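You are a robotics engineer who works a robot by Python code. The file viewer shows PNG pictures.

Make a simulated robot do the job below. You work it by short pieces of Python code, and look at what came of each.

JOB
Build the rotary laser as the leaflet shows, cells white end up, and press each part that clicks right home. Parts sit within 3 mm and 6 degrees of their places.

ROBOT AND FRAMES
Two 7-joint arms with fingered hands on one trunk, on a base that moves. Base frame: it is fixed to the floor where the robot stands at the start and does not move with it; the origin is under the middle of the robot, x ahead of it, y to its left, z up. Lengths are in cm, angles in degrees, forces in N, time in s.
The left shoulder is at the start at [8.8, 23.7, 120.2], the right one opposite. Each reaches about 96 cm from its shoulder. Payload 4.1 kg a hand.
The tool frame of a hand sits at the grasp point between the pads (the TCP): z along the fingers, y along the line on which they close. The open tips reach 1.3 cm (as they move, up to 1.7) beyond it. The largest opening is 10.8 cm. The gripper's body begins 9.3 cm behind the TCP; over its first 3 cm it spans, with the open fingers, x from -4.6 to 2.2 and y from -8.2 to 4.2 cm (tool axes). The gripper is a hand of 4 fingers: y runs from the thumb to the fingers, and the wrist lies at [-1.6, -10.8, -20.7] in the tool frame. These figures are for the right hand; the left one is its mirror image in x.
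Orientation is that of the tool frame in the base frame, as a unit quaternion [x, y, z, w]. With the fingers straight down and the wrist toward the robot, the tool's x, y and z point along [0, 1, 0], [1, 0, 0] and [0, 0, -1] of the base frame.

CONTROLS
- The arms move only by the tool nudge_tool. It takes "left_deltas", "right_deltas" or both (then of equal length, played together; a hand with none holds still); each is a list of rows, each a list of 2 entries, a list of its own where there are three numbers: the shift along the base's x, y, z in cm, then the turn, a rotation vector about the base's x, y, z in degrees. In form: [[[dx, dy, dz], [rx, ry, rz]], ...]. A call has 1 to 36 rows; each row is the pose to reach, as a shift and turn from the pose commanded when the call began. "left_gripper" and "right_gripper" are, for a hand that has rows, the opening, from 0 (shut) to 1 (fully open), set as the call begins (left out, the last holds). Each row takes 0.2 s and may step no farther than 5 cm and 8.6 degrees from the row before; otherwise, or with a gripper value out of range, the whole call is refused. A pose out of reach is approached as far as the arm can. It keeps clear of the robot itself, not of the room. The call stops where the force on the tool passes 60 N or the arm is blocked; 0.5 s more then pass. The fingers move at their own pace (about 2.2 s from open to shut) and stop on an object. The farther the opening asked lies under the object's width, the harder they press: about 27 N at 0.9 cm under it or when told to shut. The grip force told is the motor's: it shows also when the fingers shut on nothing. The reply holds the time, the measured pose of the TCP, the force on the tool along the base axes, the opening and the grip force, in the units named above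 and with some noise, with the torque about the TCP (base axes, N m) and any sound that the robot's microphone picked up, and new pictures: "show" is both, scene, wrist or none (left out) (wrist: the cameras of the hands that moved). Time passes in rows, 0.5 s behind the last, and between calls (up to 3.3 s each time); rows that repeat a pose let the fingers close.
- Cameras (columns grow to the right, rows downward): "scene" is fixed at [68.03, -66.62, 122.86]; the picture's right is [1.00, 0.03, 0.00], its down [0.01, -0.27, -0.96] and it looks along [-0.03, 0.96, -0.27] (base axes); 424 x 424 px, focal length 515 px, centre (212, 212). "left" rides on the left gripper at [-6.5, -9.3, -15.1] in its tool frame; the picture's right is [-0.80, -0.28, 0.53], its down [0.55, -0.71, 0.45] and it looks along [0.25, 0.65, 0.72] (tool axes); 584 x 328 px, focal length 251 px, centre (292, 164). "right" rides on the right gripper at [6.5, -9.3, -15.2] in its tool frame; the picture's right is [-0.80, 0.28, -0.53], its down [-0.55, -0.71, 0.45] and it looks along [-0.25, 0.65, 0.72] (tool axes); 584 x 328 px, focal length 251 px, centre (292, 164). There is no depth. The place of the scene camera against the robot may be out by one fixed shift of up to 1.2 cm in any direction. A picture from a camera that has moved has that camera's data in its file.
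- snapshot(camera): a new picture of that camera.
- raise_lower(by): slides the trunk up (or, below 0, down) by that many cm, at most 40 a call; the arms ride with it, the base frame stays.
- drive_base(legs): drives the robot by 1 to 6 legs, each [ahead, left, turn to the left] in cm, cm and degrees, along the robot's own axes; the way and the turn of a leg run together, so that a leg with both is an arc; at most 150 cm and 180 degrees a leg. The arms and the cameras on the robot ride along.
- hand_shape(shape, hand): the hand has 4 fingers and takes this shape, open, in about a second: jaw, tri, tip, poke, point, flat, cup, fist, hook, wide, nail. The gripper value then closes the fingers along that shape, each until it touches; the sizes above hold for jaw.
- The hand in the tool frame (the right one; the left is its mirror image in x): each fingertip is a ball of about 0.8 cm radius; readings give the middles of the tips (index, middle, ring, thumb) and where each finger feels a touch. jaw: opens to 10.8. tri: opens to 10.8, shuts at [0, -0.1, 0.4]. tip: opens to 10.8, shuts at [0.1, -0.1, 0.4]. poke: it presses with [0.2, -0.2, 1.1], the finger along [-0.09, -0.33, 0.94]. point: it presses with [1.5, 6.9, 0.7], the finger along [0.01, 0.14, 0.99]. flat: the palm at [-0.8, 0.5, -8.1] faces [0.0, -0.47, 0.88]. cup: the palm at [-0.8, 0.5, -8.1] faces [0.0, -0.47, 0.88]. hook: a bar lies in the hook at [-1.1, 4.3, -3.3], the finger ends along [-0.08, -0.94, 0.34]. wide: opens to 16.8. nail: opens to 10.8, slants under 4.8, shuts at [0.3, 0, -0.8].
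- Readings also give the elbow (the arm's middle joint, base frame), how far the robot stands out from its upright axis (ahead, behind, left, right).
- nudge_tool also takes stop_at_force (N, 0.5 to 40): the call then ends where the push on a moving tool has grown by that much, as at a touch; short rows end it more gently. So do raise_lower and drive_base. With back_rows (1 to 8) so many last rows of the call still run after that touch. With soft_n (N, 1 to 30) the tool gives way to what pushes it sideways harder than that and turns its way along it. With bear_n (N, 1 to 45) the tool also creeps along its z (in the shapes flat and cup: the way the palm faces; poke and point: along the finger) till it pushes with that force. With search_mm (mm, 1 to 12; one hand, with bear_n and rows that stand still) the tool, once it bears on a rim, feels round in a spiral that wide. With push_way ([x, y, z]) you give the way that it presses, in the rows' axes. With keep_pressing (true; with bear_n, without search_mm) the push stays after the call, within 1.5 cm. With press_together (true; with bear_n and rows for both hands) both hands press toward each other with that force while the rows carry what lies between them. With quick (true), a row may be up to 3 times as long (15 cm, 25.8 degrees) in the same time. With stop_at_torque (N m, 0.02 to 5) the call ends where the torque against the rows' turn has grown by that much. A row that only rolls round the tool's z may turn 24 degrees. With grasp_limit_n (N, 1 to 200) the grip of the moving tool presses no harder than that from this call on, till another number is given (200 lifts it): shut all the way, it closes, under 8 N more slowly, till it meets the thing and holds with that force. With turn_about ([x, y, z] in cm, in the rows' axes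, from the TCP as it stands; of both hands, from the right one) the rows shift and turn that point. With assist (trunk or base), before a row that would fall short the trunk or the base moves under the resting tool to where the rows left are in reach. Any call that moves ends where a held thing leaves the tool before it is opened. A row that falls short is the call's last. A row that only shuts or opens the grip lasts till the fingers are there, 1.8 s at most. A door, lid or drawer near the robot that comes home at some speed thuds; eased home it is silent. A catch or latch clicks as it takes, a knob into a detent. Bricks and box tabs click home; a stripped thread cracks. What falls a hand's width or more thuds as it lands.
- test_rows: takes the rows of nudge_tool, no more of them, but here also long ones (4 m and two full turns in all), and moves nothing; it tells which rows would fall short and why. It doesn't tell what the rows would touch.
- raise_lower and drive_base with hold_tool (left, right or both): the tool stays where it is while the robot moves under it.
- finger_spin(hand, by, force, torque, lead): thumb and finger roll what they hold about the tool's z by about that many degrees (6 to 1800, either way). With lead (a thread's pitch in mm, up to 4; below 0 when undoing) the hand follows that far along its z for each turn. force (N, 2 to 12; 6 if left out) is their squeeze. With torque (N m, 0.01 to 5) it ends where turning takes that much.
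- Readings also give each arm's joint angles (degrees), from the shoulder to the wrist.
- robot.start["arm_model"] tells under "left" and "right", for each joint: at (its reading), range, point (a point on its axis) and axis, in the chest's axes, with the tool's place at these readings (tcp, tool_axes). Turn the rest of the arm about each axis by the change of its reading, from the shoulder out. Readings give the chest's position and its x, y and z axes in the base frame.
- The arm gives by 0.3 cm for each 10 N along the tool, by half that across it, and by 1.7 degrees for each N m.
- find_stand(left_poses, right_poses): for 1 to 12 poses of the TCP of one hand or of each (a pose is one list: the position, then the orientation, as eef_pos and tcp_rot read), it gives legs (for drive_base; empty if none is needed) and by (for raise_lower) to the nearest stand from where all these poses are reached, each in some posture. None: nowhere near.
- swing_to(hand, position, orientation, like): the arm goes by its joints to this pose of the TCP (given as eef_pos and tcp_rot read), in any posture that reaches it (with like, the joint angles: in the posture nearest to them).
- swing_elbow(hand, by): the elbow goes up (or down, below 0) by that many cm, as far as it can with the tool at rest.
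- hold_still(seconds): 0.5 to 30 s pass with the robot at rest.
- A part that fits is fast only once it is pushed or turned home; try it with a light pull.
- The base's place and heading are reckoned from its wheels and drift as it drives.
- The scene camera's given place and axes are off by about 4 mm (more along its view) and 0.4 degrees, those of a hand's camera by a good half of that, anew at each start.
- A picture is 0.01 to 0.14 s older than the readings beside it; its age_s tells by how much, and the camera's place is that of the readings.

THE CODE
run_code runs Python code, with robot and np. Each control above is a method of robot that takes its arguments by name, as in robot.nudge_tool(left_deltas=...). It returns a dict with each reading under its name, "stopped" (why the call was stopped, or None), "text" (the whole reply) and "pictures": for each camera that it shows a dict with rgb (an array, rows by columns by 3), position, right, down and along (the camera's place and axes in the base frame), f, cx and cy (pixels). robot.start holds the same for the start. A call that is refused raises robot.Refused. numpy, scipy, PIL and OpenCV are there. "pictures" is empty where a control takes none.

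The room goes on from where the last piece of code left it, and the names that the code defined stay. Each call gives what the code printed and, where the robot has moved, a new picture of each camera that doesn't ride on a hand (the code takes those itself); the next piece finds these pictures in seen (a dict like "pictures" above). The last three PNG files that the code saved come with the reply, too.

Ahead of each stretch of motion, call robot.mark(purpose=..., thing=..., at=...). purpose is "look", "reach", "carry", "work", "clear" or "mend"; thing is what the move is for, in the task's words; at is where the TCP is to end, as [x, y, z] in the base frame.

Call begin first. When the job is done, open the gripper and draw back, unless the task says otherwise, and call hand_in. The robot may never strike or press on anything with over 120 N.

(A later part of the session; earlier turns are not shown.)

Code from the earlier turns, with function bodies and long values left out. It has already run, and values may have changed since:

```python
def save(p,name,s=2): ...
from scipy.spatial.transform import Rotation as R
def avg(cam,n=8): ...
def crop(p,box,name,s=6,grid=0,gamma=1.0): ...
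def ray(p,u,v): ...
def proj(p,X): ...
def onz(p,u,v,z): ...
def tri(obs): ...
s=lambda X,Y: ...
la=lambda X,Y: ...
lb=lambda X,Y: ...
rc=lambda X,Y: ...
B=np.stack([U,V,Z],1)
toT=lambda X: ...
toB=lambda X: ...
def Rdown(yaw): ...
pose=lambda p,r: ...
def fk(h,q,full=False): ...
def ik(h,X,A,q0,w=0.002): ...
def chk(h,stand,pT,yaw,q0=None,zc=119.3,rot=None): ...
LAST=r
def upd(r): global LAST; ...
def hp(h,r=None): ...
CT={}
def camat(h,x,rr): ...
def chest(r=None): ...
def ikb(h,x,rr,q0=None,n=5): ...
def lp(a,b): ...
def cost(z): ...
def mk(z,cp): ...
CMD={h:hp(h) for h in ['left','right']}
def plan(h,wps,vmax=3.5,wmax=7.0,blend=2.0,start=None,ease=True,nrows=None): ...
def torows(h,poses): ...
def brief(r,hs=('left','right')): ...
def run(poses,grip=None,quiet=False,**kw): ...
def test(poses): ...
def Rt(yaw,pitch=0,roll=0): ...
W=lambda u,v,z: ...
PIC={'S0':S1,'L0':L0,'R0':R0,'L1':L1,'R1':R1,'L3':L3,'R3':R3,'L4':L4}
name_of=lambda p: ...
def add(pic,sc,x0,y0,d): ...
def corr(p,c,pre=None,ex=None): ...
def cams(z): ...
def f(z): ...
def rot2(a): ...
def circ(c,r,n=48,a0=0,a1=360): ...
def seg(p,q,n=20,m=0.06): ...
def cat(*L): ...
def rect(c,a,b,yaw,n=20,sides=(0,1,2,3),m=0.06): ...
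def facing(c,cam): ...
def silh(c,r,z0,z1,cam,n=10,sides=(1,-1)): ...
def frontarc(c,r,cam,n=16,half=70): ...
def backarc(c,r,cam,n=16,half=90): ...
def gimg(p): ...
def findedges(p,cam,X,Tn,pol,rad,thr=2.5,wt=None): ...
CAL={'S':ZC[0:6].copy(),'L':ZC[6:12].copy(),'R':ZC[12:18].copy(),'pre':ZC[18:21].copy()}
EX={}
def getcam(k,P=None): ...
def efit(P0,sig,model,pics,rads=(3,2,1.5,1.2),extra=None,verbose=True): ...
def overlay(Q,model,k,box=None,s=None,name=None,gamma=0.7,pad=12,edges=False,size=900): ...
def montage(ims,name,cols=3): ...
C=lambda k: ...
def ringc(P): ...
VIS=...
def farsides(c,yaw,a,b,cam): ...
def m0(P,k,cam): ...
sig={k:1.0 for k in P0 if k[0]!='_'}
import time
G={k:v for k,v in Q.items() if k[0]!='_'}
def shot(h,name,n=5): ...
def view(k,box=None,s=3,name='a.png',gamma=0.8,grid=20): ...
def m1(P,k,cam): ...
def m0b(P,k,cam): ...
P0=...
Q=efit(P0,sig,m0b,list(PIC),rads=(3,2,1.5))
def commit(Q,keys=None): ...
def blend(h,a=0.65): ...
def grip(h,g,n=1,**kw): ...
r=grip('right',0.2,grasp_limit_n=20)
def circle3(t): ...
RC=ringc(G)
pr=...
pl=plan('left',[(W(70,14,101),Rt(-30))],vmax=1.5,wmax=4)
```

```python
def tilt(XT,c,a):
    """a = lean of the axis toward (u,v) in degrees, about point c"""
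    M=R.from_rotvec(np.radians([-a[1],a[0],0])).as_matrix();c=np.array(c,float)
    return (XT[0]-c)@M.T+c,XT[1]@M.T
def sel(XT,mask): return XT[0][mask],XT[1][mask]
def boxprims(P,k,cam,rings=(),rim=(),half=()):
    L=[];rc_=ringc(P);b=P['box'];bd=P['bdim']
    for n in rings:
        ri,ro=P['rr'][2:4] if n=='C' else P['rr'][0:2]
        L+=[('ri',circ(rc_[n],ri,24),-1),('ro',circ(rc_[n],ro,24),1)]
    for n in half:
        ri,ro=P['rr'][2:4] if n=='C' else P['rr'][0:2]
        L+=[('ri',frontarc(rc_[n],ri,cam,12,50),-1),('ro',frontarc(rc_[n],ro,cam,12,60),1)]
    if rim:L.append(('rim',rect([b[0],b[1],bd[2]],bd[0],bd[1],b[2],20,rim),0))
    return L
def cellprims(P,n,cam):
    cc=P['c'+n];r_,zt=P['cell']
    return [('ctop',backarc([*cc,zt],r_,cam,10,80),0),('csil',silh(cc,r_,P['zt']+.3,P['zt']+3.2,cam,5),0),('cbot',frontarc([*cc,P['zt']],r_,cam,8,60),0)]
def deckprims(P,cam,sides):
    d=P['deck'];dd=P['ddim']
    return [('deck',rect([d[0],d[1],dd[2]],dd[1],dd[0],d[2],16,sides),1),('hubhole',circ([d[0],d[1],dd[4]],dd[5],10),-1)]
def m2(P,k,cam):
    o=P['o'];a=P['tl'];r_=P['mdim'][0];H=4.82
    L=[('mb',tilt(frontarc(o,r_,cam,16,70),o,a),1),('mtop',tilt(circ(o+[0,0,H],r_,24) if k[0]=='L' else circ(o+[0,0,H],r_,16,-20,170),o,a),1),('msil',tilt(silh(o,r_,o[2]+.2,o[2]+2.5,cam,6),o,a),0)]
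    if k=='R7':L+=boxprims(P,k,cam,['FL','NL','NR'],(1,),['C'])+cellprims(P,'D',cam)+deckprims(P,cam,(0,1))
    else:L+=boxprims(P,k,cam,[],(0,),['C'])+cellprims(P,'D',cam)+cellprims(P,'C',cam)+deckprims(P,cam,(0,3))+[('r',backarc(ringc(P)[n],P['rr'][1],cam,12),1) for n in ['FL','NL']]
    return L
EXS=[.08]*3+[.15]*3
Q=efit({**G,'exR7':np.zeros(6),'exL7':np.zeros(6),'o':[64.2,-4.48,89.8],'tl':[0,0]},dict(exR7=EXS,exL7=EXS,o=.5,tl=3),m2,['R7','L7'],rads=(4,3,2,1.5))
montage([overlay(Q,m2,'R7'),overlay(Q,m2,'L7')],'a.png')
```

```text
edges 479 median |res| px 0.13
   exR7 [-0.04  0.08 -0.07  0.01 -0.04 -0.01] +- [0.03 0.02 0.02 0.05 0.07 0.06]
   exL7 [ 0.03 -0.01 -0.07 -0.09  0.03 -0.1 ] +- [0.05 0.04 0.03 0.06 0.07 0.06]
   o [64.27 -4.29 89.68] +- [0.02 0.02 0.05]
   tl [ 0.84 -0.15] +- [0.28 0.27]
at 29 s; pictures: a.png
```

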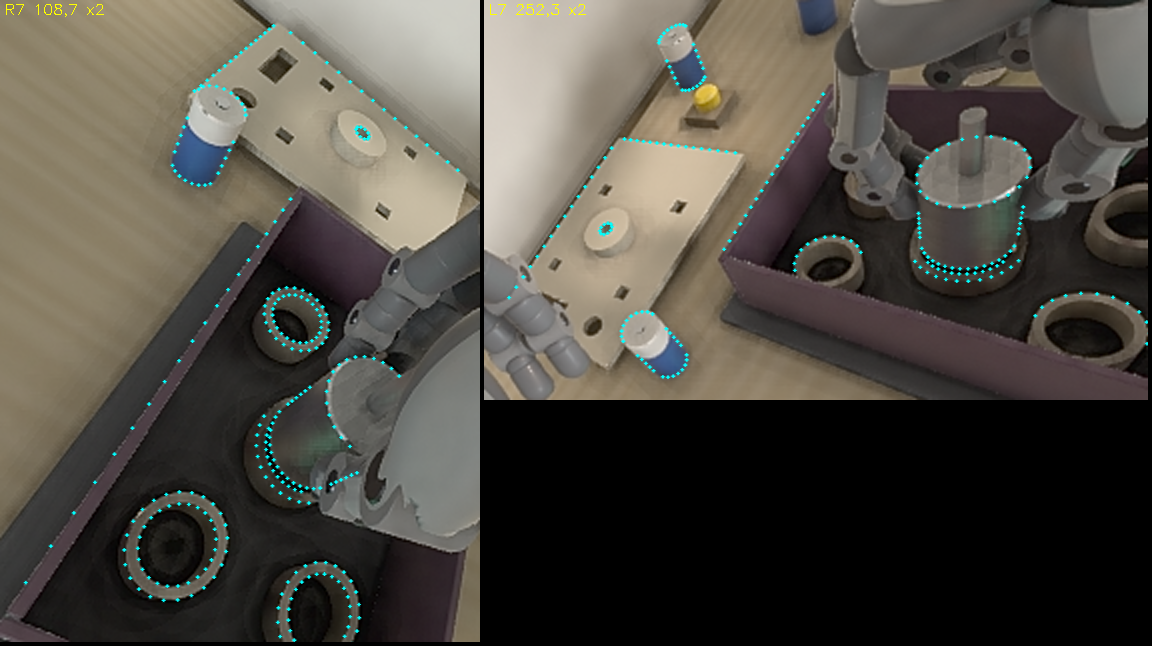

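```python
commit(Q,['exR7','exL7'])
x,rr=hp('right')
for nm,a_,b_ in [('PIP',(541,245),(915,421)),('DIP',(579,303),(856,499)),('thIP',(882,291),(822,742)),('thMCP',(955,208),(885,738))]:
    X,e=tri([(C('L7'),254+a_[0]/3,a_[1]/3),(C('R7'),b_[0]/3,b_[1]/3)]);print(nm,rr.inv().apply(X-x),e)
print(LAST['right_fingertips'])
def rel(h,du=0,dv=0,dz=0,rot=None):
    c,r_=CMD[h];return (c+toB([du,dv,dz]),r_ if rot is None else R.from_rotvec(np.radians(toB(rot)))*r_)
robot.mark(purpose="work",thing="the motor",at=W(64.33,-4.5,91.3).tolist())
ps=[rel('right',.07,-.13,-.15)]+[rel('right',.07,-.13,-z) for z in np.arange(.4,3.0,.3)]
run({'right':ps},stop_at_force=5)
print(LAST['right_touch'])
```

```text
PIP [ 2.27  3.88 -3.4 ] [array([0.1, 0.4]), array([ 0.5, -0.1])]
DIP [ 2.01  3.19 -0.62] [array([0. , 0.1]), array([ 0.2, -0. ])]
thIP [ 1.   -3.36 -1.58] [array([0., 0.]), array([ 0., -0.])]
thMCP [ 1.25 -4.1  -4.7 ] [array([0.3, 0.6]), array([ 0.8, -0.3])]
[[1.0, 2.12, 0.36], [-0.96, 2.2, 0.39], [-2.68, -0.41, -7.12], [-0.27, -2.46, 0.36]]
t=31.2 right T[64.52 -4.62 91.54] yaw 0.1 z[ 0. -0. -1.] F[-0.53 -0.2   0.4 ] tq[-0.01 -0.03  0.01] gap 2.9 gf 19.4 q[66, 22, -82, 105, -151, 89, -82]
  > right_touch: [[0.84, 1.71, 0.35], [-0.66, 1.71, 0.45], -, [-0.14, -1.89, 0.24]]
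  > right joints allow a turn about the tool's z of: [310.0, -70.0]
  > stopped in row 10 (right hand): the force on the tool changed by as much as was asked; the commanded pose now lies on the row's line, as far along as the tool got
  STOPPED: stopped in row 10 (right hand): the force on the tool changed by as much as was asked; the commanded pose now lies on the row's line, as far along as the tool got
[[0.84, 1.71, 0.35], [-0.66, 1.71, 0.45], None, [-0.14, -1.89, 0.24]]
at 31 s; pictures: scene
```

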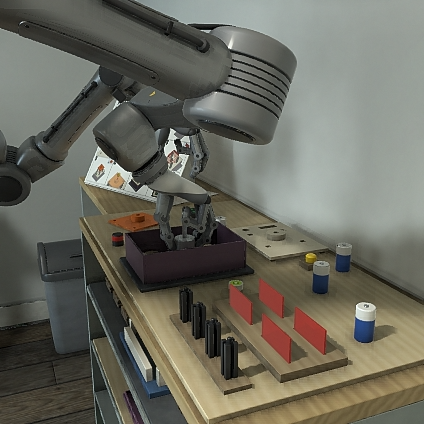

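```python
r=run({'right':[CMD['right']]*4},bear_n=15)
shot('right','R8');shot('left','L8')
print(LAST['right_touch'])
Q=efit({**G,'exR8':np.zeros(6),'exL8':np.zeros(6),'o':[64.34,-4.42,87.45],'tl':[0,0]},dict(exR8=EXS,exL8=EXS,o=.5,tl=3),lambda P,k,cam:[l for l in m2(P,k[0]+'7',cam) if l[0] not in('mb','msil')],['R8','L8'],rads=(4,3,2,1.5))
view('L8',name='b.png')
```

```text
t=32.5 right T[64.32 -4.58 91.33] yaw 0.1 z[ 0.  0. -1.] F[ 0.6  -1.36 14.1 ] tq[-0.02 -0.05  0.  ] gap 2.97 gf 20.3 q[66, 22, -82, 104, -151, 89, -82]
  > left_mean force: [-0.11, 0.02, 0.04]
  > right_mean force: [0.43, -1.1, 10.13]
  > right_touch: [[0.75, 1.76, 0.43], [-0.68, 1.64, 0.39], -, [-0.13, -1.9, 0.32]]
  > right joints allow a turn about the tool's z of: [310.0, -70.0]
[[0.75, 1.76, 0.43], [-0.68, 1.64, 0.39], None, [-0.13, -1.9, 0.32]]
edges 412 median |res| px 0.13
   exR8 [-0.14  0.04 -0.19  0.   -0.1  -0.07] +- [0.03 0.02 0.02 0.05 0.07 0.06]
   exL8 [ 0.02  0.09 -0.06 -0.13  0.05  0.06] +- [0.05 0.04 0.03 0.06 0.07 0.06]
   o [64.37 -4.58 87.53] +- [0.09 0.09 0.05]
   tl [-0.11  1.77] +- [0.93 0.95]
at 33 s; pictures: scene, b.png
```

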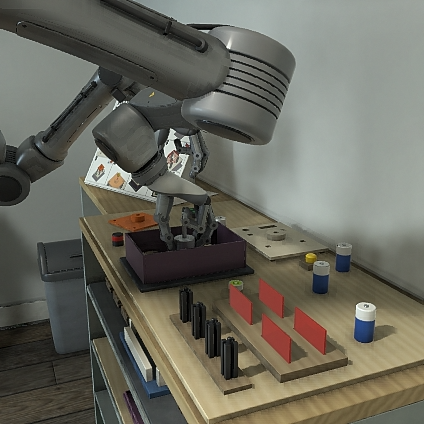

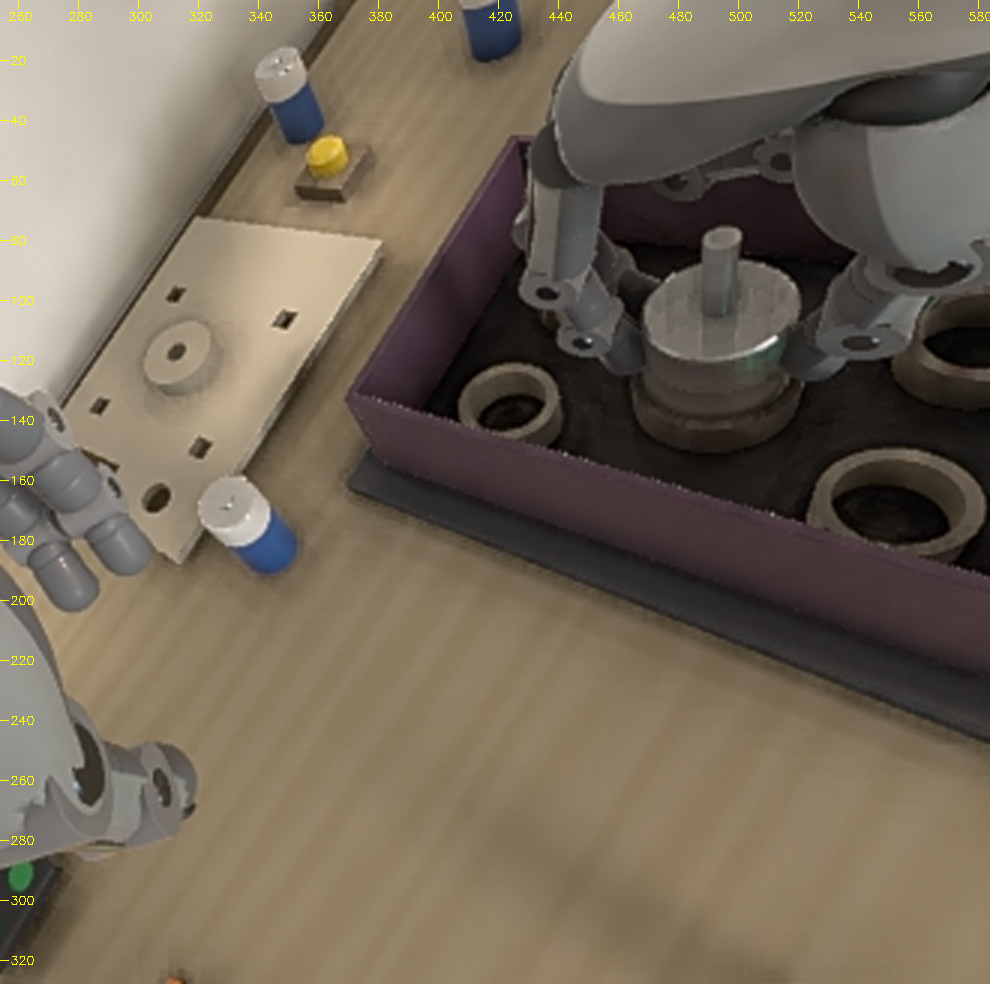

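```python
def m3(P,k,cam):
    rc_=ringc(P);L=[]
    for n in {'L4':['C','FR','FL','NR'],'R7':['FL'],'L7':['C','NR'],'L0':['FR','FL']}[k]:
        ri,ro=P['rr'][2:4] if n=='C' else P['rr'][0:2]
        L.append(('rb',frontarc([*rc_[n][:2],P['zf']],ro,cam,12,50),1))
        if k in('L4',): L.append(('ib',backarc([*rc_[n][:2],P['zi'+('C' if n=='C' else 'c')]],ri,cam,12,45),-1))
    return L
Q=efit({**G,'zf':87.5,'ziC':87.5,'zic':87.5},dict(zf=1,ziC=1,zic=1),m3,['L4','R7','L7','L0'],rads=(4,3,2))
montage([overlay(Q,m3,'L4',gamma=.5),overlay(Q,m3,'L7',gamma=.5)],'a.png')
```

```text
edges 151 median |res| px 0.14
   zf 87.49 +- 0.02
   ziC 87.47 +- 0.04
   zic 87.43 +- 0.02
at 33 s; pictures: a.png
```

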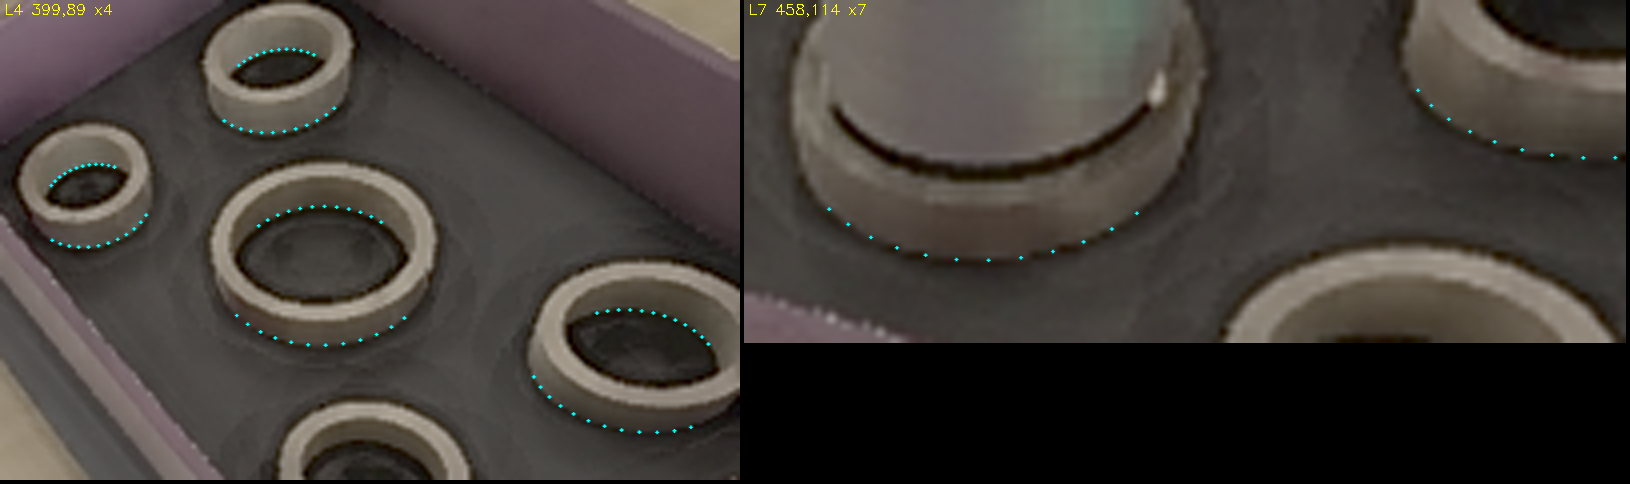

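```python
G['zf']=87.49
r=run({'right':[CMD['right']]*5},bear_n=26)
print(LAST['right_touch'])
```

```text
t=34.0 right T[64.41 -4.51 91.03] yaw 0.1 z[ 0.  0. -1.] F[ 0.45 -3.16 19.4 ] tq[-0.07 -0.01  0.02] gap 3.03 gf 20.0 q[66, 21, -82, 104, -152, 88, -82]
  > left_mean force: [-0.04, -0.01, -0.17]
  > right_mean force: [1.02, -1.98, 18.6]
  > right_touch: [[0.84, 1.58, 0.35], [-0.65, 1.62, 0.27], -, [-0.15, -1.95, 0.28]]
  > right joints allow a turn about the tool's z of: [310.0, -70.0]
[[0.84, 1.58, 0.35], [-0.65, 1.62, 0.27], None, [-0.15, -1.95, 0.28]]
at 34 s; pictures: scene
```

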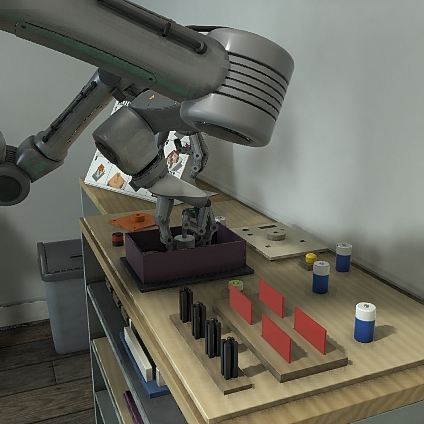

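```python
robot.mark(purpose="clear",thing="the motor",at=W(64.4,-4.5,98).tolist())
run({'right':[rel('right',0,0,0.05)]},grip={'right':0.40})
blend('left')
robot.mark(purpose="reach",thing="the cells",at=W(81.5,-23.02,91.1).tolist())
c0=toT(CMD['right'][0])
pr=plan('right',[(W(c0[0],c0[1],98.5),Rt(0),3),(W(79.5,-21,98),Rt(15)),(W(81.5,-23.02,94.2),Rt(20),2.5)],vmax=4.5,blend=2.5)
pl=plan('left',[(W(75.8,8.2,97),Rt(-30)),(W(76.52,7.46,94.2),Rt(-30),1.2)],vmax=1.6)
test({'right':pr,'left':pl})
run({'right':pr,'left':pl},grip={'left':0.34})
shot('right','R9');shot('left','L9');view('R9');view('L9',name='b.png')
```

```text
t=36.4 right T[64.41 -4.57 90.23] yaw 0.1 z[ 0.  0. -1.] F[-0.35 -0.28  0.1 ] tq[-0.02 -0.01  0.02] gap 4.43 gf 0.0 q[65, 21, -83, 104, -152, 88, -82]
  > right joints allow a turn about the tool's z of: [310.0, -70.0]
13 rows: every row is in reach
left fingertips at the last pose, as now bent (base frame): [[69.8, 36.7, 93.8], [69.9, 38.5, 93.8], [66.3, 40.7, 100.2], [63.8, 38.5, 93.9]]
right fingertips at the last pose, as now bent (base frame): [[85.2, 14.7, 93.7], [86.5, 13.5, 93.7], [85.1, 9.7, 100.2], [81.7, 9.9, 93.8]]
t=40.1 right T[ 81.48 -22.9   94.06] yaw 19.7 z[-0. -0. -1.] F[-0.4   0.83 -1.1 ] tq[-0.03 -0.01  0.01] gap 4.43 gf 0.2 q[68, 48, -82, 88, -128, 44, -130]
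t=40.1 left T[76.42  7.3  94.21] yaw -29.8 z[-0.  0. -1.] F[-0.4   0.83 -0.3 ] tq[-0.   -0.01  0.  ] gap 3.53 gf 0.2 q[19, 16, -16, 110, 24, -84, 1]
  > left joints allow a turn about the tool's z of: [210.0, -80.0]
  > right joints allow a turn about the tool's z of: [170.0, -20.0]
at 40 s; pictures: scene, a.png, b.png
```

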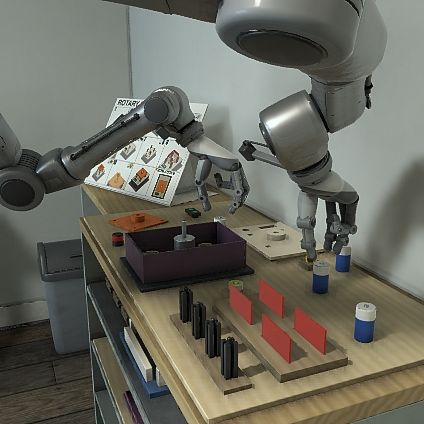

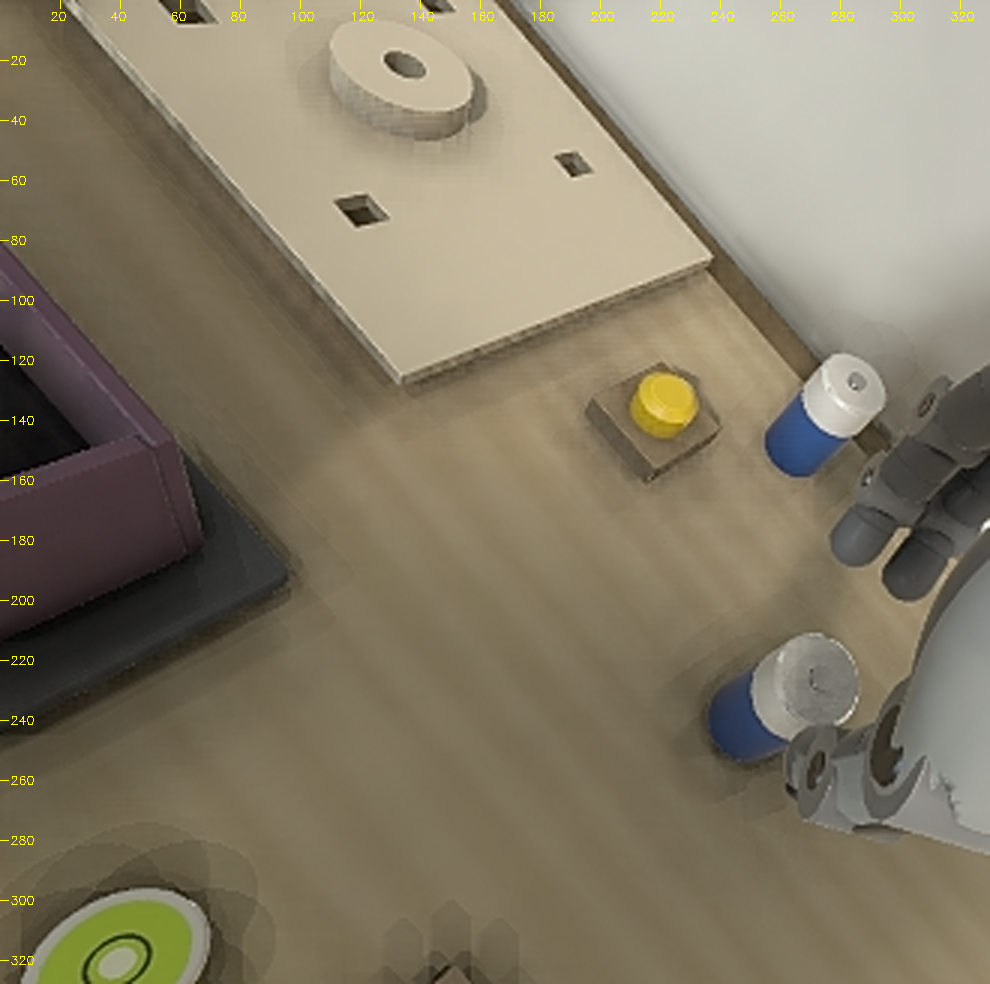

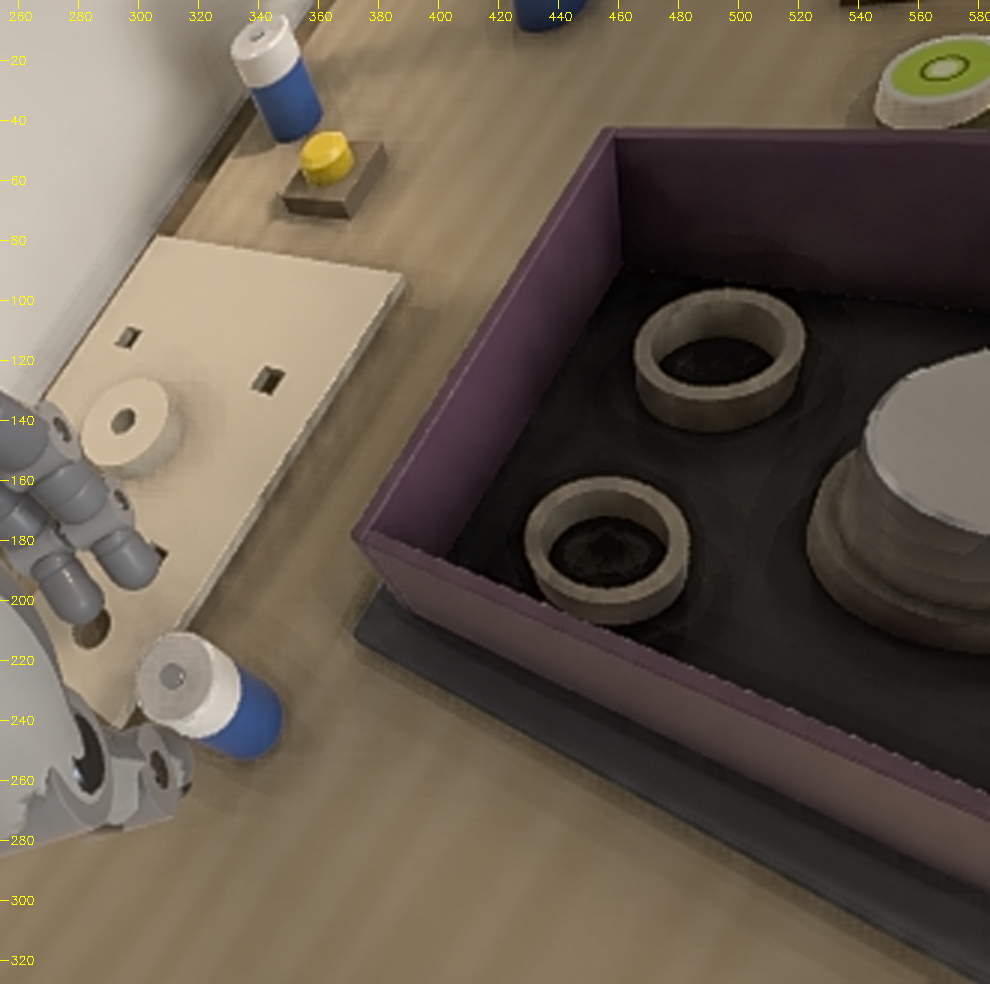

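```python
def run(poses,grip=None,quiet=False,**kw):
    n=max(len(v) for v in poses.values());args={}
    for h,v in poses.items():
        v=list(v)+[v[-1]]*(n-len(v));args[h+'_deltas']=torows(h,v)
    for h,g in (grip or {}).items(): args[h+'_gripper']=float(g)
    r=robot.nudge_tool(**args,**kw);upd(r)
    for h,v in poses.items():
        x,rr=hp(h);F=np.array(r[h+'_force']);F=F if np.linalg.norm(F)>2.5 else F*0
        xe=x-F*[.015,.015,.03]
        if r['stopped'] or any(k in kw for k in ['bear_n','soft_n']) or np.linalg.norm(xe-v[-1][0])>0.8:
            CMD[h]=(xe,v[-1][1] if (rr*v[-1][1].inv()).magnitude()<np.radians(1) else rr)
        else: CMD[h]=v[-1]
    if not quiet: brief(r,list(poses))
    return r
def brief(r,hs=('left','right')):
    for h in hs:
        x,rr=hp(h,r);M=B.T@rr.as_matrix()
        print(f"t={r['t']} {h} T{toT(x)} cmd{toT(CMD[h][0])} yaw {np.degrees(np.arctan2(M[1,1],M[0,1])):.1f} z{M[:,2]} F{toT(r[h+'_force'])} tq{toT(r[h+'_torque'])} gap {r[h+'_finger_gap']} gf {r[h+'_grip_force']} q{np.round(r[h+'_joint angles']).astype(int).tolist()} el{toT(r[h+'_elbow']).round(0)}")
    known=('t:','left_','right_','trunk travel','robot x','stands out','chest','left joints allow','right joints allow')
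    for l in r['text'].split('\n'):
        if not l.startswith(known) or (('_touch' in l or 'mean' in l) and l.split('_')[0] in hs): print('  >',l)
PR={k:(lambda P,cam,k=k:m0b(P,k,cam)) for k in ['S0','L0','R0','L1','R1','L3','R3','L4','R5']}
for k in ['R7','L7']: PR[k]=(lambda P,cam,k=k:[l for l in m2({**P,'o':np.zeros(3),'tl':[0,0]},k,cam) if l[0] not in('mb','msil','mtop')])
def topc(P,n,cam): return [('ctop',backarc([*P['c'+n],P['cell'][1]],P['cell'][0],cam,10,70),0),('cbot',frontarc([*P['c'+n],P['zt']],P['cell'][0],cam,8,50),0)]
PR['R9']=lambda P,cam:cellprims(P,'C',cam)+topc(P,'B',cam)+deckprims(P,cam,(0,3))+boxprims(P,'R9',cam,[],(0,))
PR['L9']=lambda P,cam:cellprims(P,'C',cam)+topc(P,'D',cam)+deckprims(P,cam,(0,3))+boxprims(P,'L9',cam,['FL','FR'],(0,3))
mall=lambda P,k,cam:PR[k](P,cam)
def globalfit(new,free,rads=(2,1.5),show=('box','calL','calR')):
    P0=dict(G)
    for k in new:
        if 'ex'+k not in P0:
            P0['ex'+k]=efit({**P0,'ex'+k:np.zeros(6)},{'ex'+k:[.12]*3+[.2]*3},mall,[k],rads=(5,4,3,2),verbose=False)['ex'+k]
    sg=dict(calS=[1,1,1,.6,.6,.6],calL=[.15]*3+[.2]*3,calR=[.15]*3+[.2]*3,pre=1.)
    for k in ['calS','calL','calR']:P0['_'+k]=np.zeros(6)
    for k in PR:
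        if k[0]!='S':sg['ex'+k]=[.08]*3+[.1]*3;P0['_ex'+k]=np.zeros(6)
    sg.update({k:1. for k in free})
    return efit(P0,sg,mall,list(PR),rads=rads)
t0=time.time()
Q=globalfit(['R9','L9'],['box','bdim','ring','rr','deck','ddim','cA','cB','cC','cD','cell','zt','mot','mdim','lev','ldim']);print(time.time()-t0)
montage([overlay(Q,mall,'R9'),overlay(Q,mall,'L9')],'a.png')
```

```text
edges 2877 median |res| px 0.12
   calS [ 0.14  0.03 -0.18 -0.09  0.33  0.35] +- [0.24 0.17 0.26 0.07 0.13 0.09]
   calL [ 0.03 -0.04 -0.    0.06 -0.1  -0.04] +- [0.1  0.09 0.1  0.09 0.09 0.09]
   calR [-0.01  0.02 -0.01 -0.01 -0.01 -0.01] +- [0.1  0.1  0.1  0.08 0.08 0.09]
   pre [-0.05 -0.3  -0.17] +- [0.09 0.09 0.1 ]
   exL0 [ 0.06  0.03  0.01 -0.03  0.04  0.02] +- [0.07 0.07 0.06 0.08 0.08 0.08]
   exR0 [-0.   -0.05 -0.01  0.06 -0.    0.05] +- [0.07 0.07 0.07 0.08 0.08 0.08]
   exL1 [-0.01 -0.02 -0.    0.05  0.03  0.01] +- [0.06 0.07 0.06 0.07 0.07 0.07]
   exR1 [-0.04 -0.05  0.05  0.04 -0.02  0.02] +- [0.06 0.06 0.06 0.06 0.07 0.06]
   exL3 [-0.03 -0.04 -0.    0.04 -0.02 -0.05] +- [0.07 0.07 0.07 0.09 0.08 0.09]
   exR3 [-0.    0.07 -0.11 -0.06 -0.04 -0.03] +- [0.05 0.05 0.05 0.06 0.07 0.06]
   exL4 [ 0.01 -0.02  0.02  0.05 -0.06  0.04] +- [0.05 0.05 0.05 0.06 0.07 0.07]
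   exR5 [ 0.09  0.01  0.08 -0.05  0.09 -0.06] +- [0.05 0.05 0.05 0.07 0.08 0.07]
   exR7 [-0.    0.06 -0.03 -0.01 -0.01  0.01] +- [0.06 0.05 0.05 0.07 0.08 0.07]
   exL7 [ 0.01 -0.03 -0.04 -0.03  0.01 -0.04] +- [0.05 0.05 0.05 0.07 0.07 0.07]
   exR9 [-0.05 -0.04  0.02  0.01 -0.02  0.02] +- [0.05 0.05 0.05 0.08 0.08 0.07]
   exL9 [-0.04  0.07  0.   -0.06 -0.03  0.02] +- [0.05 0.05 0.05 0.07 0.07 0.07]
   box [64.33 -4.48  0.01] +- [0.09 0.09 0.11]
   bdim [19.04 13.   92.56  0.4 ] +- [0.04 0.03 0.11 1.  ]
   ring [ 5.52  3.01  0.02 -0.02] +- [0.01 0.01 0.01 0.01]
   rr [ 1.33  1.72  1.92  2.33 89.04] +- [0.   0.   0.01 0.01 0.12]
   deck [86.39  0.56  0.07] +- [0.1  0.1  0.13]
   ddim [19.05 13.11 87.81  2.01 89.05  0.55] +- [0.04 0.07 0.12 0.02 0.12 0.01]
   cA [ 78.2  -38.45] +- [0.12 0.11]
   cB [ 81.47 -23.12] +- [0.1 0.1]
   cC [ 90.35 -17.07] +- [0.11 0.1 ]
   cD [76.56  7.34] +- [0.09 0.09]
   cell [ 1.25 91.48] +- [0.01 0.12]
   zt 86.73 +- 0.12
   mot [ 74.95 -31.52] +- [0.11 0.1 ]
   mdim [ 1.89 91.54  0.4  94.8 ] +- [0.01 0.12 1.   1.  ]
   lev [ 68.63 -17.68] +- [0.09 0.09]
   ldim [ 0.95 88.11] +- [0.01 0.12]
16.434377431869507
at 40 s; pictures: a.png
```

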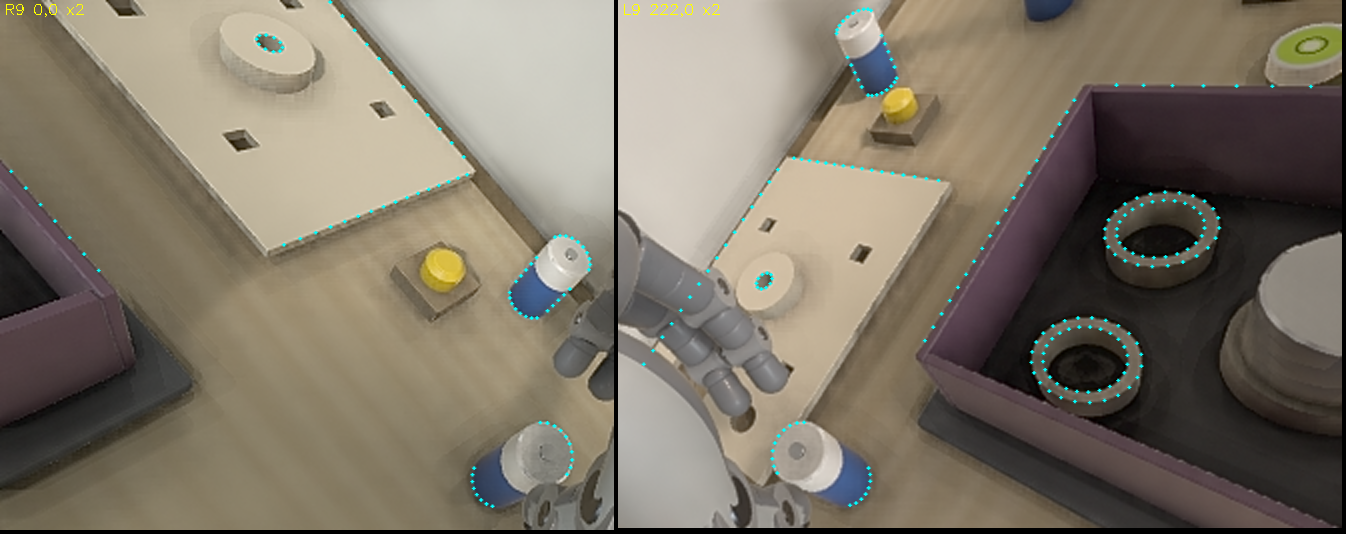

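```python
commit(Q);G['zf']=87.51
CT['left']['position']=np.array([-6.5,-9.3,-15.15]);CT['right']['position']=np.array([6.5,-9.3,-15.15])
def vtcp(k):
    h='left' if k[0]=='L' else 'right';c=corr(PIC[k],EX.get(k,np.zeros(6)))
    Mc=np.stack([c['right'],c['down'],c['along']],1);Mt=R.from_matrix(np.stack([CT[h][n] for n in['right','down','along']],1)).as_matrix()
    M=Mc@Mt.T;return c['position']-M@CT[h]['position'],R.from_matrix(M)
for k in ['R5','R7','L7','R9','L9']:
    h='left' if k[0]=='L' else 'right';x,rr=vtcp(k);xr,r2=hp(h,PIC[k]['read']);print(k,toT(x),toT(xr),np.degrees((rr*r2.inv()).as_rotvec()))
def sync(k):
    h='left' if k[0]=='L' else 'right';x,rr=vtcp(k);c,cr=CMD[h]
    print('sync',h,toT(x-c),toT(np.degrees((rr*cr.inv()).as_rotvec())));CMD[h]=(x,R.from_rotvec(0.6*(rr*cr.inv()).as_rotvec())*cr)
sync('R9');sync('L9')
run({'right':plan('right',[(W(*G['cB'],91.1),Rt(20))],vmax=1.2),'left':plan('left',[(W(*G['cD'],91.1),Rt(-30))],vmax=1.2)},grip={'right':0.34},stop_at_force=6)
run({'right':[CMD['right']],'left':[CMD['left']]},grip={'right':0.1,'left':0.1},grasp_limit_n=14)
for h in ['left','right']:
    t=[p for p in LAST[h+'_touch'] if p];print(h,circle3(t) if len(t)==3 else t)
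```

```text
R5 [ 74.98 -31.88  96.44] [ 74.92 -31.77  96.62] [-0.01 -0.12 -0.07]
R7 [64.35 -4.51 93.59] [64.19 -4.48 93.71] [-0.06 -0.04 -0.02]
L7 [ 69.91  13.88 101.05] [ 69.85  13.95 100.99] [ 0.12 -0.13 -0.14]
R9 [ 81.63 -23.    93.98] [ 81.48 -22.9   94.06] [-0.05 -0.12  0.03]
L9 [76.51  7.32 94.26] [76.42  7.3  94.21] [ 0.06 -0.14 -0.16]
sync right [ 0.13  0.02 -0.22] [-0.26 -0.08 -0.23]
sync left [-0.01 -0.14  0.06] [0.04 0.1  0.09]
t=42.1 right T[ 81.3  -23.16  91.25] cmd[ 81.47 -23.12  91.1 ] yaw 19.7 z[-0. -0. -1.] F[-0.63  0.06 -0.4 ] tq[ 0.    0.01 -0.02] gap 3.81 gf 0.1 q[66, 47, -82, 86, -130, 42, -129] el[ 56. -54. 127.]
t=42.1 left T[76.49  7.43 90.92] cmd[76.56  7.34 91.1 ] yaw -29.8 z[-0.  0. -1.] F[-0.25 -0.32  0.3 ] tq[-0.02 -0.   -0.03] gap 3.53 gf 0.1 q[17, 16, -17, 107, 23, -80, 0] el[ 37.  23. 100.]
t=43.6 right T[ 81.28 -23.12  91.2 ] cmd[ 81.47 -23.12  91.1 ] yaw 19.7 z[-0. -0. -1.] F[0.07 0.41 0.3 ] tq[-0.04 -0.    0.  ] gap 1.92 gf 11.2 q[66, 47, -82, 86, -130, 42, -129] el[ 56. -54. 127.]
t=43.6 left T[76.5   7.44 90.91] cmd[76.56  7.34 91.1 ] yaw -29.8 z[-0.  0. -1.] F[-0.48 -0.33  0.8 ] tq[0.01 0.04 0.  ] gap 1.89 gf 9.9 q[17, 16, -17, 107, 23, -80, 0] el[ 37.  23. 100.]
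  > left_mean force: [-0.01, 0.25, 0.02]
  > left_touch: [[-0.83, 1.1, 0.45], [0.67, 1.08, 0.36], -, [0.01, -1.33, 0.25]]
  > right_mean force: [0.05, 0.16, 0.3]
  > right_touch: [[0.72, 1.12, 0.38], [-0.74, 1.07, 0.38], -, [-0.06, -1.27, 0.31]]
left (array([-0.09, -0.01]), np.float64(1.3281490426700413))
right (array([0.03, 0.02]), np.float64(1.2968918366178517))
at 44 s; pictures: scene
```

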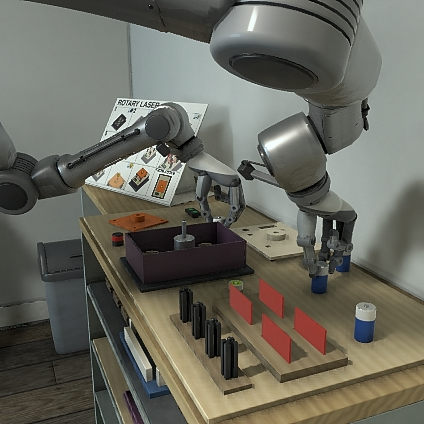

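```python
RC=ringc(G);print(RC)
robot.mark(purpose="carry",thing="a cell",at=W(*RC['NL'][:2],91.8).tolist())
u,v=RC['NL'][:2]
pl=plan('left',[(W(*G['cD'],98.3),Rt(-30),2.5),(W(u,v,98.6),Rt(-30)),(W(u,v,94.0),Rt(-30),2.0)],vmax=4.5,blend=2.5)
pr=plan('right',[(W(*G['cB'],98.5),Rt(20),2),(W(67,-17,100),Rt(22))],vmax=2.5,blend=2.5)
test({'right':pr,'left':pl})
```

```text
{'C': array([64.35, -4.5 , 89.04]), 'FR': array([69.87, -7.5 , 89.04]), 'FL': array([69.87, -1.49, 89.04]), 'NR': array([58.84, -7.5 , 89.04]), 'NL': array([58.84, -1.49, 89.04])}
13 rows: every row is in reach
left fingertips at the last pose, as now bent (base frame): [[55.7, 21.5, 93.4], [55.8, 23.5, 93.6], [53.8, 25.4, 100.6], [52.4, 23.0, 93.6]]
right fingertips at the last pose, as now bent (base frame): [[68.4, 13.4, 99.7], [69.7, 12.1, 99.7], [69.3, 9.1, 106.7], [66.7, 10.2, 99.8]]
at 44 s; pictures: scene
```

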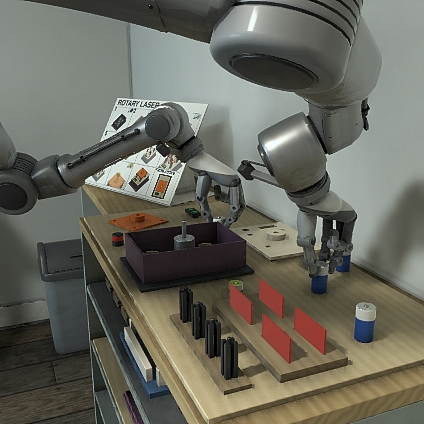

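```python
run({'right':pr,'left':pl})
shot('right','R10');shot('left','L10');view('R10');view('L10',name='b.png')
```

```text
t=46.7 right T[ 66.74 -17.09 100.21] cmd[ 67. -17. 100.] yaw 21.8 z[-0.01  0.   -1.  ] F[-0.3   0.79 -0.7 ] tq[ 0.04  0.02 -0.04] gap 1.9 gf 14.0 q[70, 50, -79, 119, -138, 66, -108] el[ 55. -55. 131.]
t=46.7 left T[58.91 -1.43 93.89] cmd[58.84 -1.49 94.  ] yaw -29.8 z[-0.  0. -1.] F[ 0.55  0.74 -1.2 ] tq[-0.01 -0.01 -0.02] gap 1.78 gf 14.3 q[2, 14, -37, 134, 5, -91, 15] el[26. 21. 96.]
  > left_touch: [[-0.78, 1.12, 0.48], [0.75, 1.01, 0.31], -, [-0.08, -1.28, 0.28]]
  > right_touch: [[0.7, 1.1, 0.32], [-0.71, 1.14, 0.4], -, [-0.15, -1.29, 0.37]]
at 47 s; pictures: scene, a.png, b.png
```

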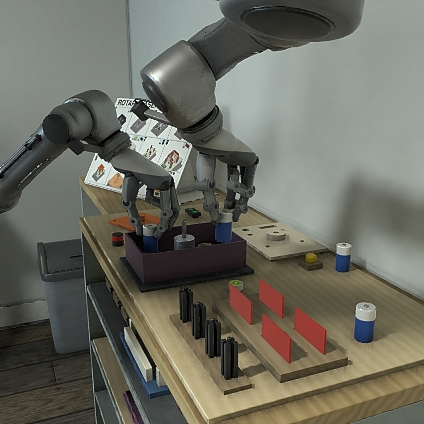

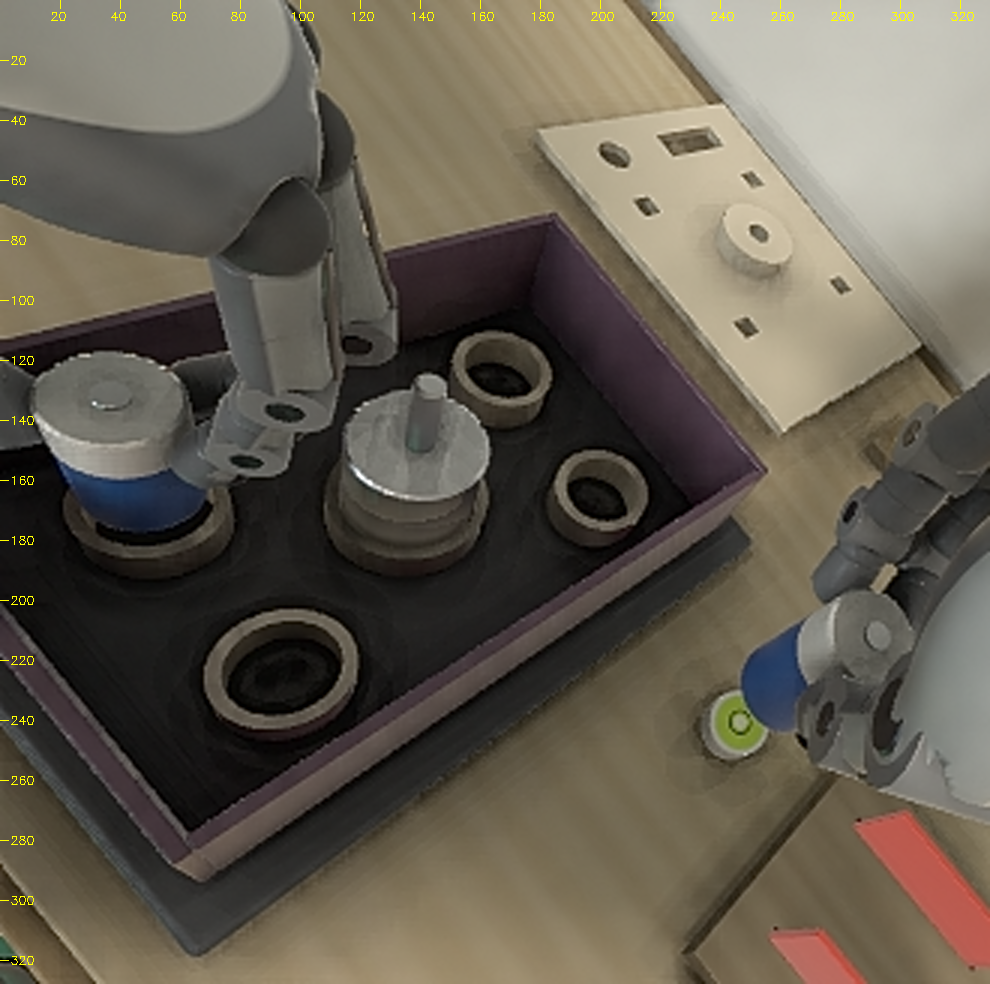

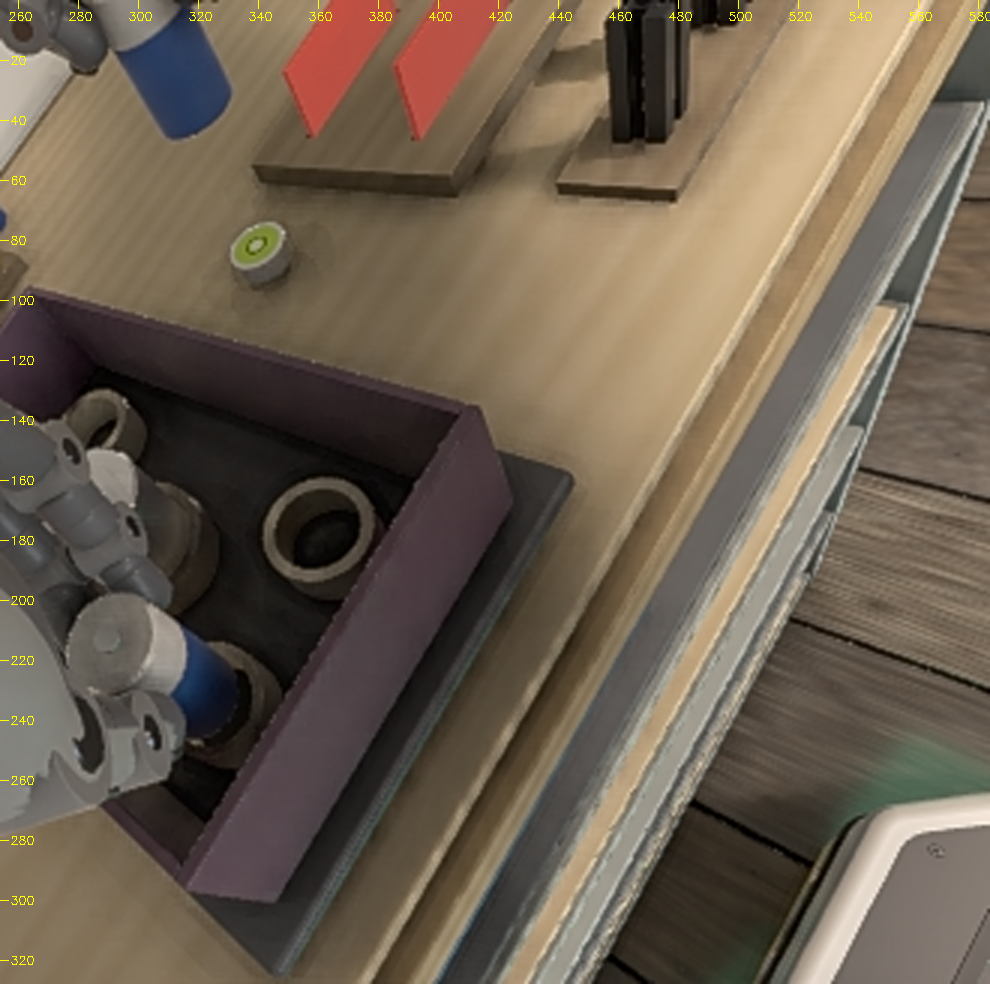

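```python
BLUE=(-0.7,-0.3,1.0)
def heldcell(P,cam,top=True,key='o',tk='tl'):
    o=P[key];a=P[tk];r_=P['cell'][0];H=4.75
    L=[('cb',tilt(frontarc(o,r_,cam,14,70),o,a),1,BLUE),('cs',tilt(silh(o,r_,o[2]+.1,o[2]+2.6,cam,6),o,a),1,BLUE),('cw',tilt(frontarc(o+[0,0,3.2],r_,cam,10,55),o,a),1,tuple(-np.array(BLUE)))]
    if top:L.append(('ct',tilt(backarc(o+[0,0,H],r_,cam,12,70),o,a),1))
    return L
PR['R10']=lambda P,cam:boxprims(P,'R10',cam,['FL','FR','NR'],(0,1),['NL'])+deckprims(P,cam,(0,1))
PR['L10']=lambda P,cam:boxprims(P,'L10',cam,['NR'],(3,),['NL'])+[('lev',circ([*P['lev'],P['ldim'][1]],P['ldim'][0],16),-1,(0,0,-1))]
def local(pics,init,sg,mod,rads=(4,3,2,1.5),show=True,size=800):
    P0={**G,**init};s_=dict(sg)
    for k in pics:
        if k[0]!='S':P0['ex'+k]=np.zeros(6);s_['ex'+k]=[.1]*3+[.12]*3
    m=lambda P,k,cam:(PR[k](P,cam) if k in PR else [])+mod(P,k,cam)
    Q=efit(P0,s_,m,pics,rads=rads);commit(Q,['ex'+k for k in pics])
    if show:montage([overlay(Q,m,k,size=size,box=bbox(Q,mod,k)) for k in pics],'a.png')
    return Q
def bbox(Q,mod,k,pad=25):
    cam=getcam(k,Q);L=mod(Q,k,cam)
    if not L:return None
    uv=proj(cam,toB(np.vstack([l[1][0] for l in L])));H,Wd=PIC[k]['rgb'].shape[:2]
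    return (*np.clip(uv.min(0)-pad,0,[Wd-2,H-2]).astype(int),*np.clip(uv.max(0)+pad,2,[Wd,H]).astype(int))
Q=local(['R10','L10'],dict(o=[58.85,-1.45,89.7],tl=[0,0]),dict(o=.5,tl=3),lambda P,k,cam:heldcell(P,cam))
print('err',Q['o']-RC['NL'],'tcp',toT(vtcp('L10')[0]))
```

```text
edges 416 median |res| px 0.13
   o [58.8  -1.58 89.81] +- [0.02 0.03 0.04]
   tl [0.03 0.61] +- [0.4  0.47]
   exR10 [-0.07  0.03  0.01  0.01  0.04  0.01] +- [0.04 0.04 0.03 0.05 0.08 0.07]
   exL10 [ 0.1   0.1   0.01 -0.01  0.06  0.05] +- [0.04 0.04 0.04 0.09 0.1  0.08]
err [-0.04 -0.09  0.77] tcp [58.84 -1.55 93.96]
at 47 s; pictures: a.png
```

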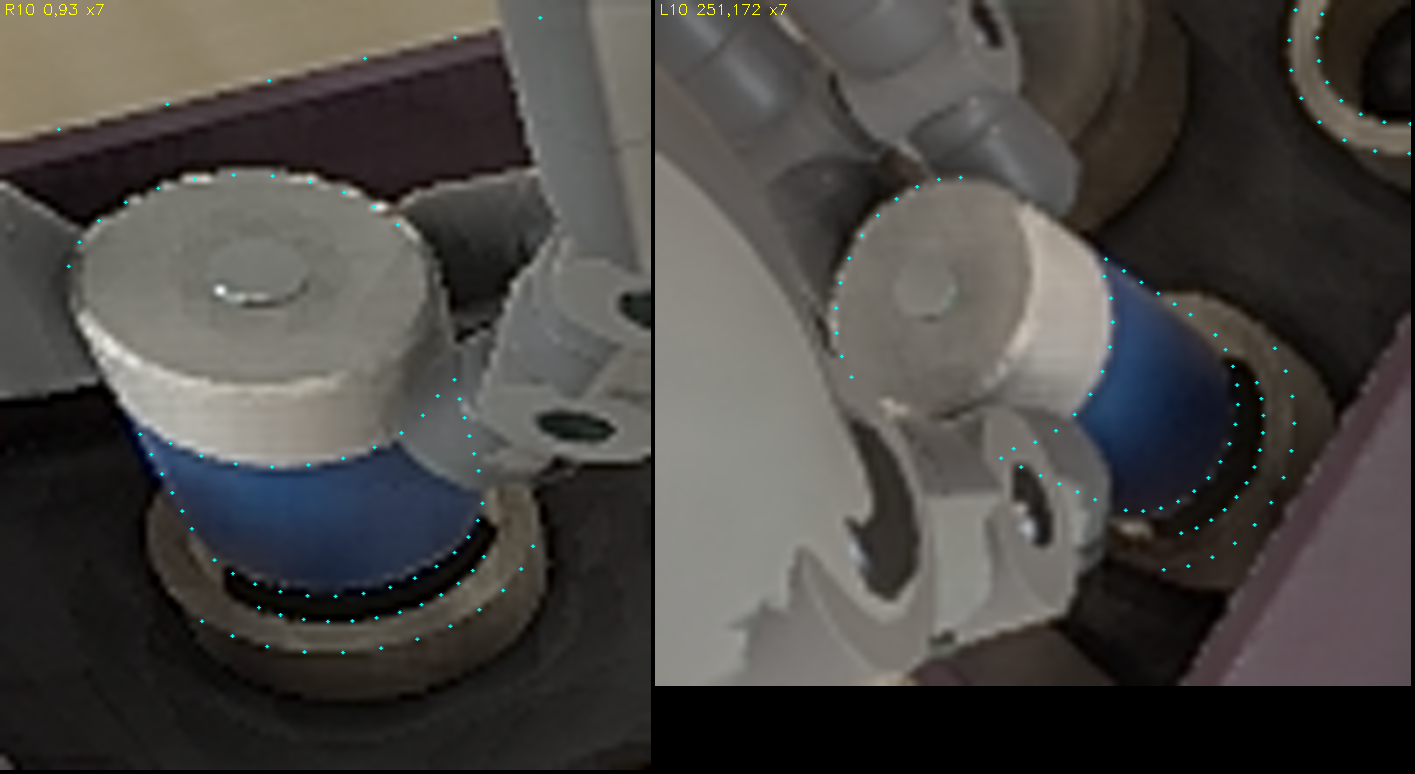

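```python
def insert(h,du,dv,depth,f=5,step=0.3,rot=None,first=0.15,**kw):
    ps=[rel(h,du,dv,-first,rot)]+[rel(h,du,dv,-z,rot) for z in np.linspace(first,depth,max(2,int(np.ceil((depth-first)/step))+1))[1:]]
    return run({h:ps},stop_at_force=f,**kw)
robot.mark(purpose="work",thing="a cell",at=W(*RC['NL'][:2],91.65).tolist())
insert('left',.04,.09,2.7,f=4,step=.4)
if hp('left')[0][2]<92.1: run({'left':[CMD['left']]*4},bear_n=13,grasp_limit_n=18)
```

```text
t=48.2 left T[58.83 -1.45 93.12] cmd[58.83 -1.45 93.12] yaw -29.8 z[-0. -0. -1.] F[-0.17 -0.14 -0.8 ] tq[-0.02 -0.04 -0.04] gap 1.76 gf 13.6 q[2, 14, -37, 133, 4, -89, 14] el[26. 22. 96.]
  > left_touch: [[-0.75, 1.16, 0.44], [0.75, 1.03, 0.39], -, [0.03, -1.29, 0.29]]
  > stopped in row 5 (left hand): the force on the tool changed by as much as was asked; the commanded pose now lies on the row's line, as far along as the tool got
at 48 s; pictures: scene
```

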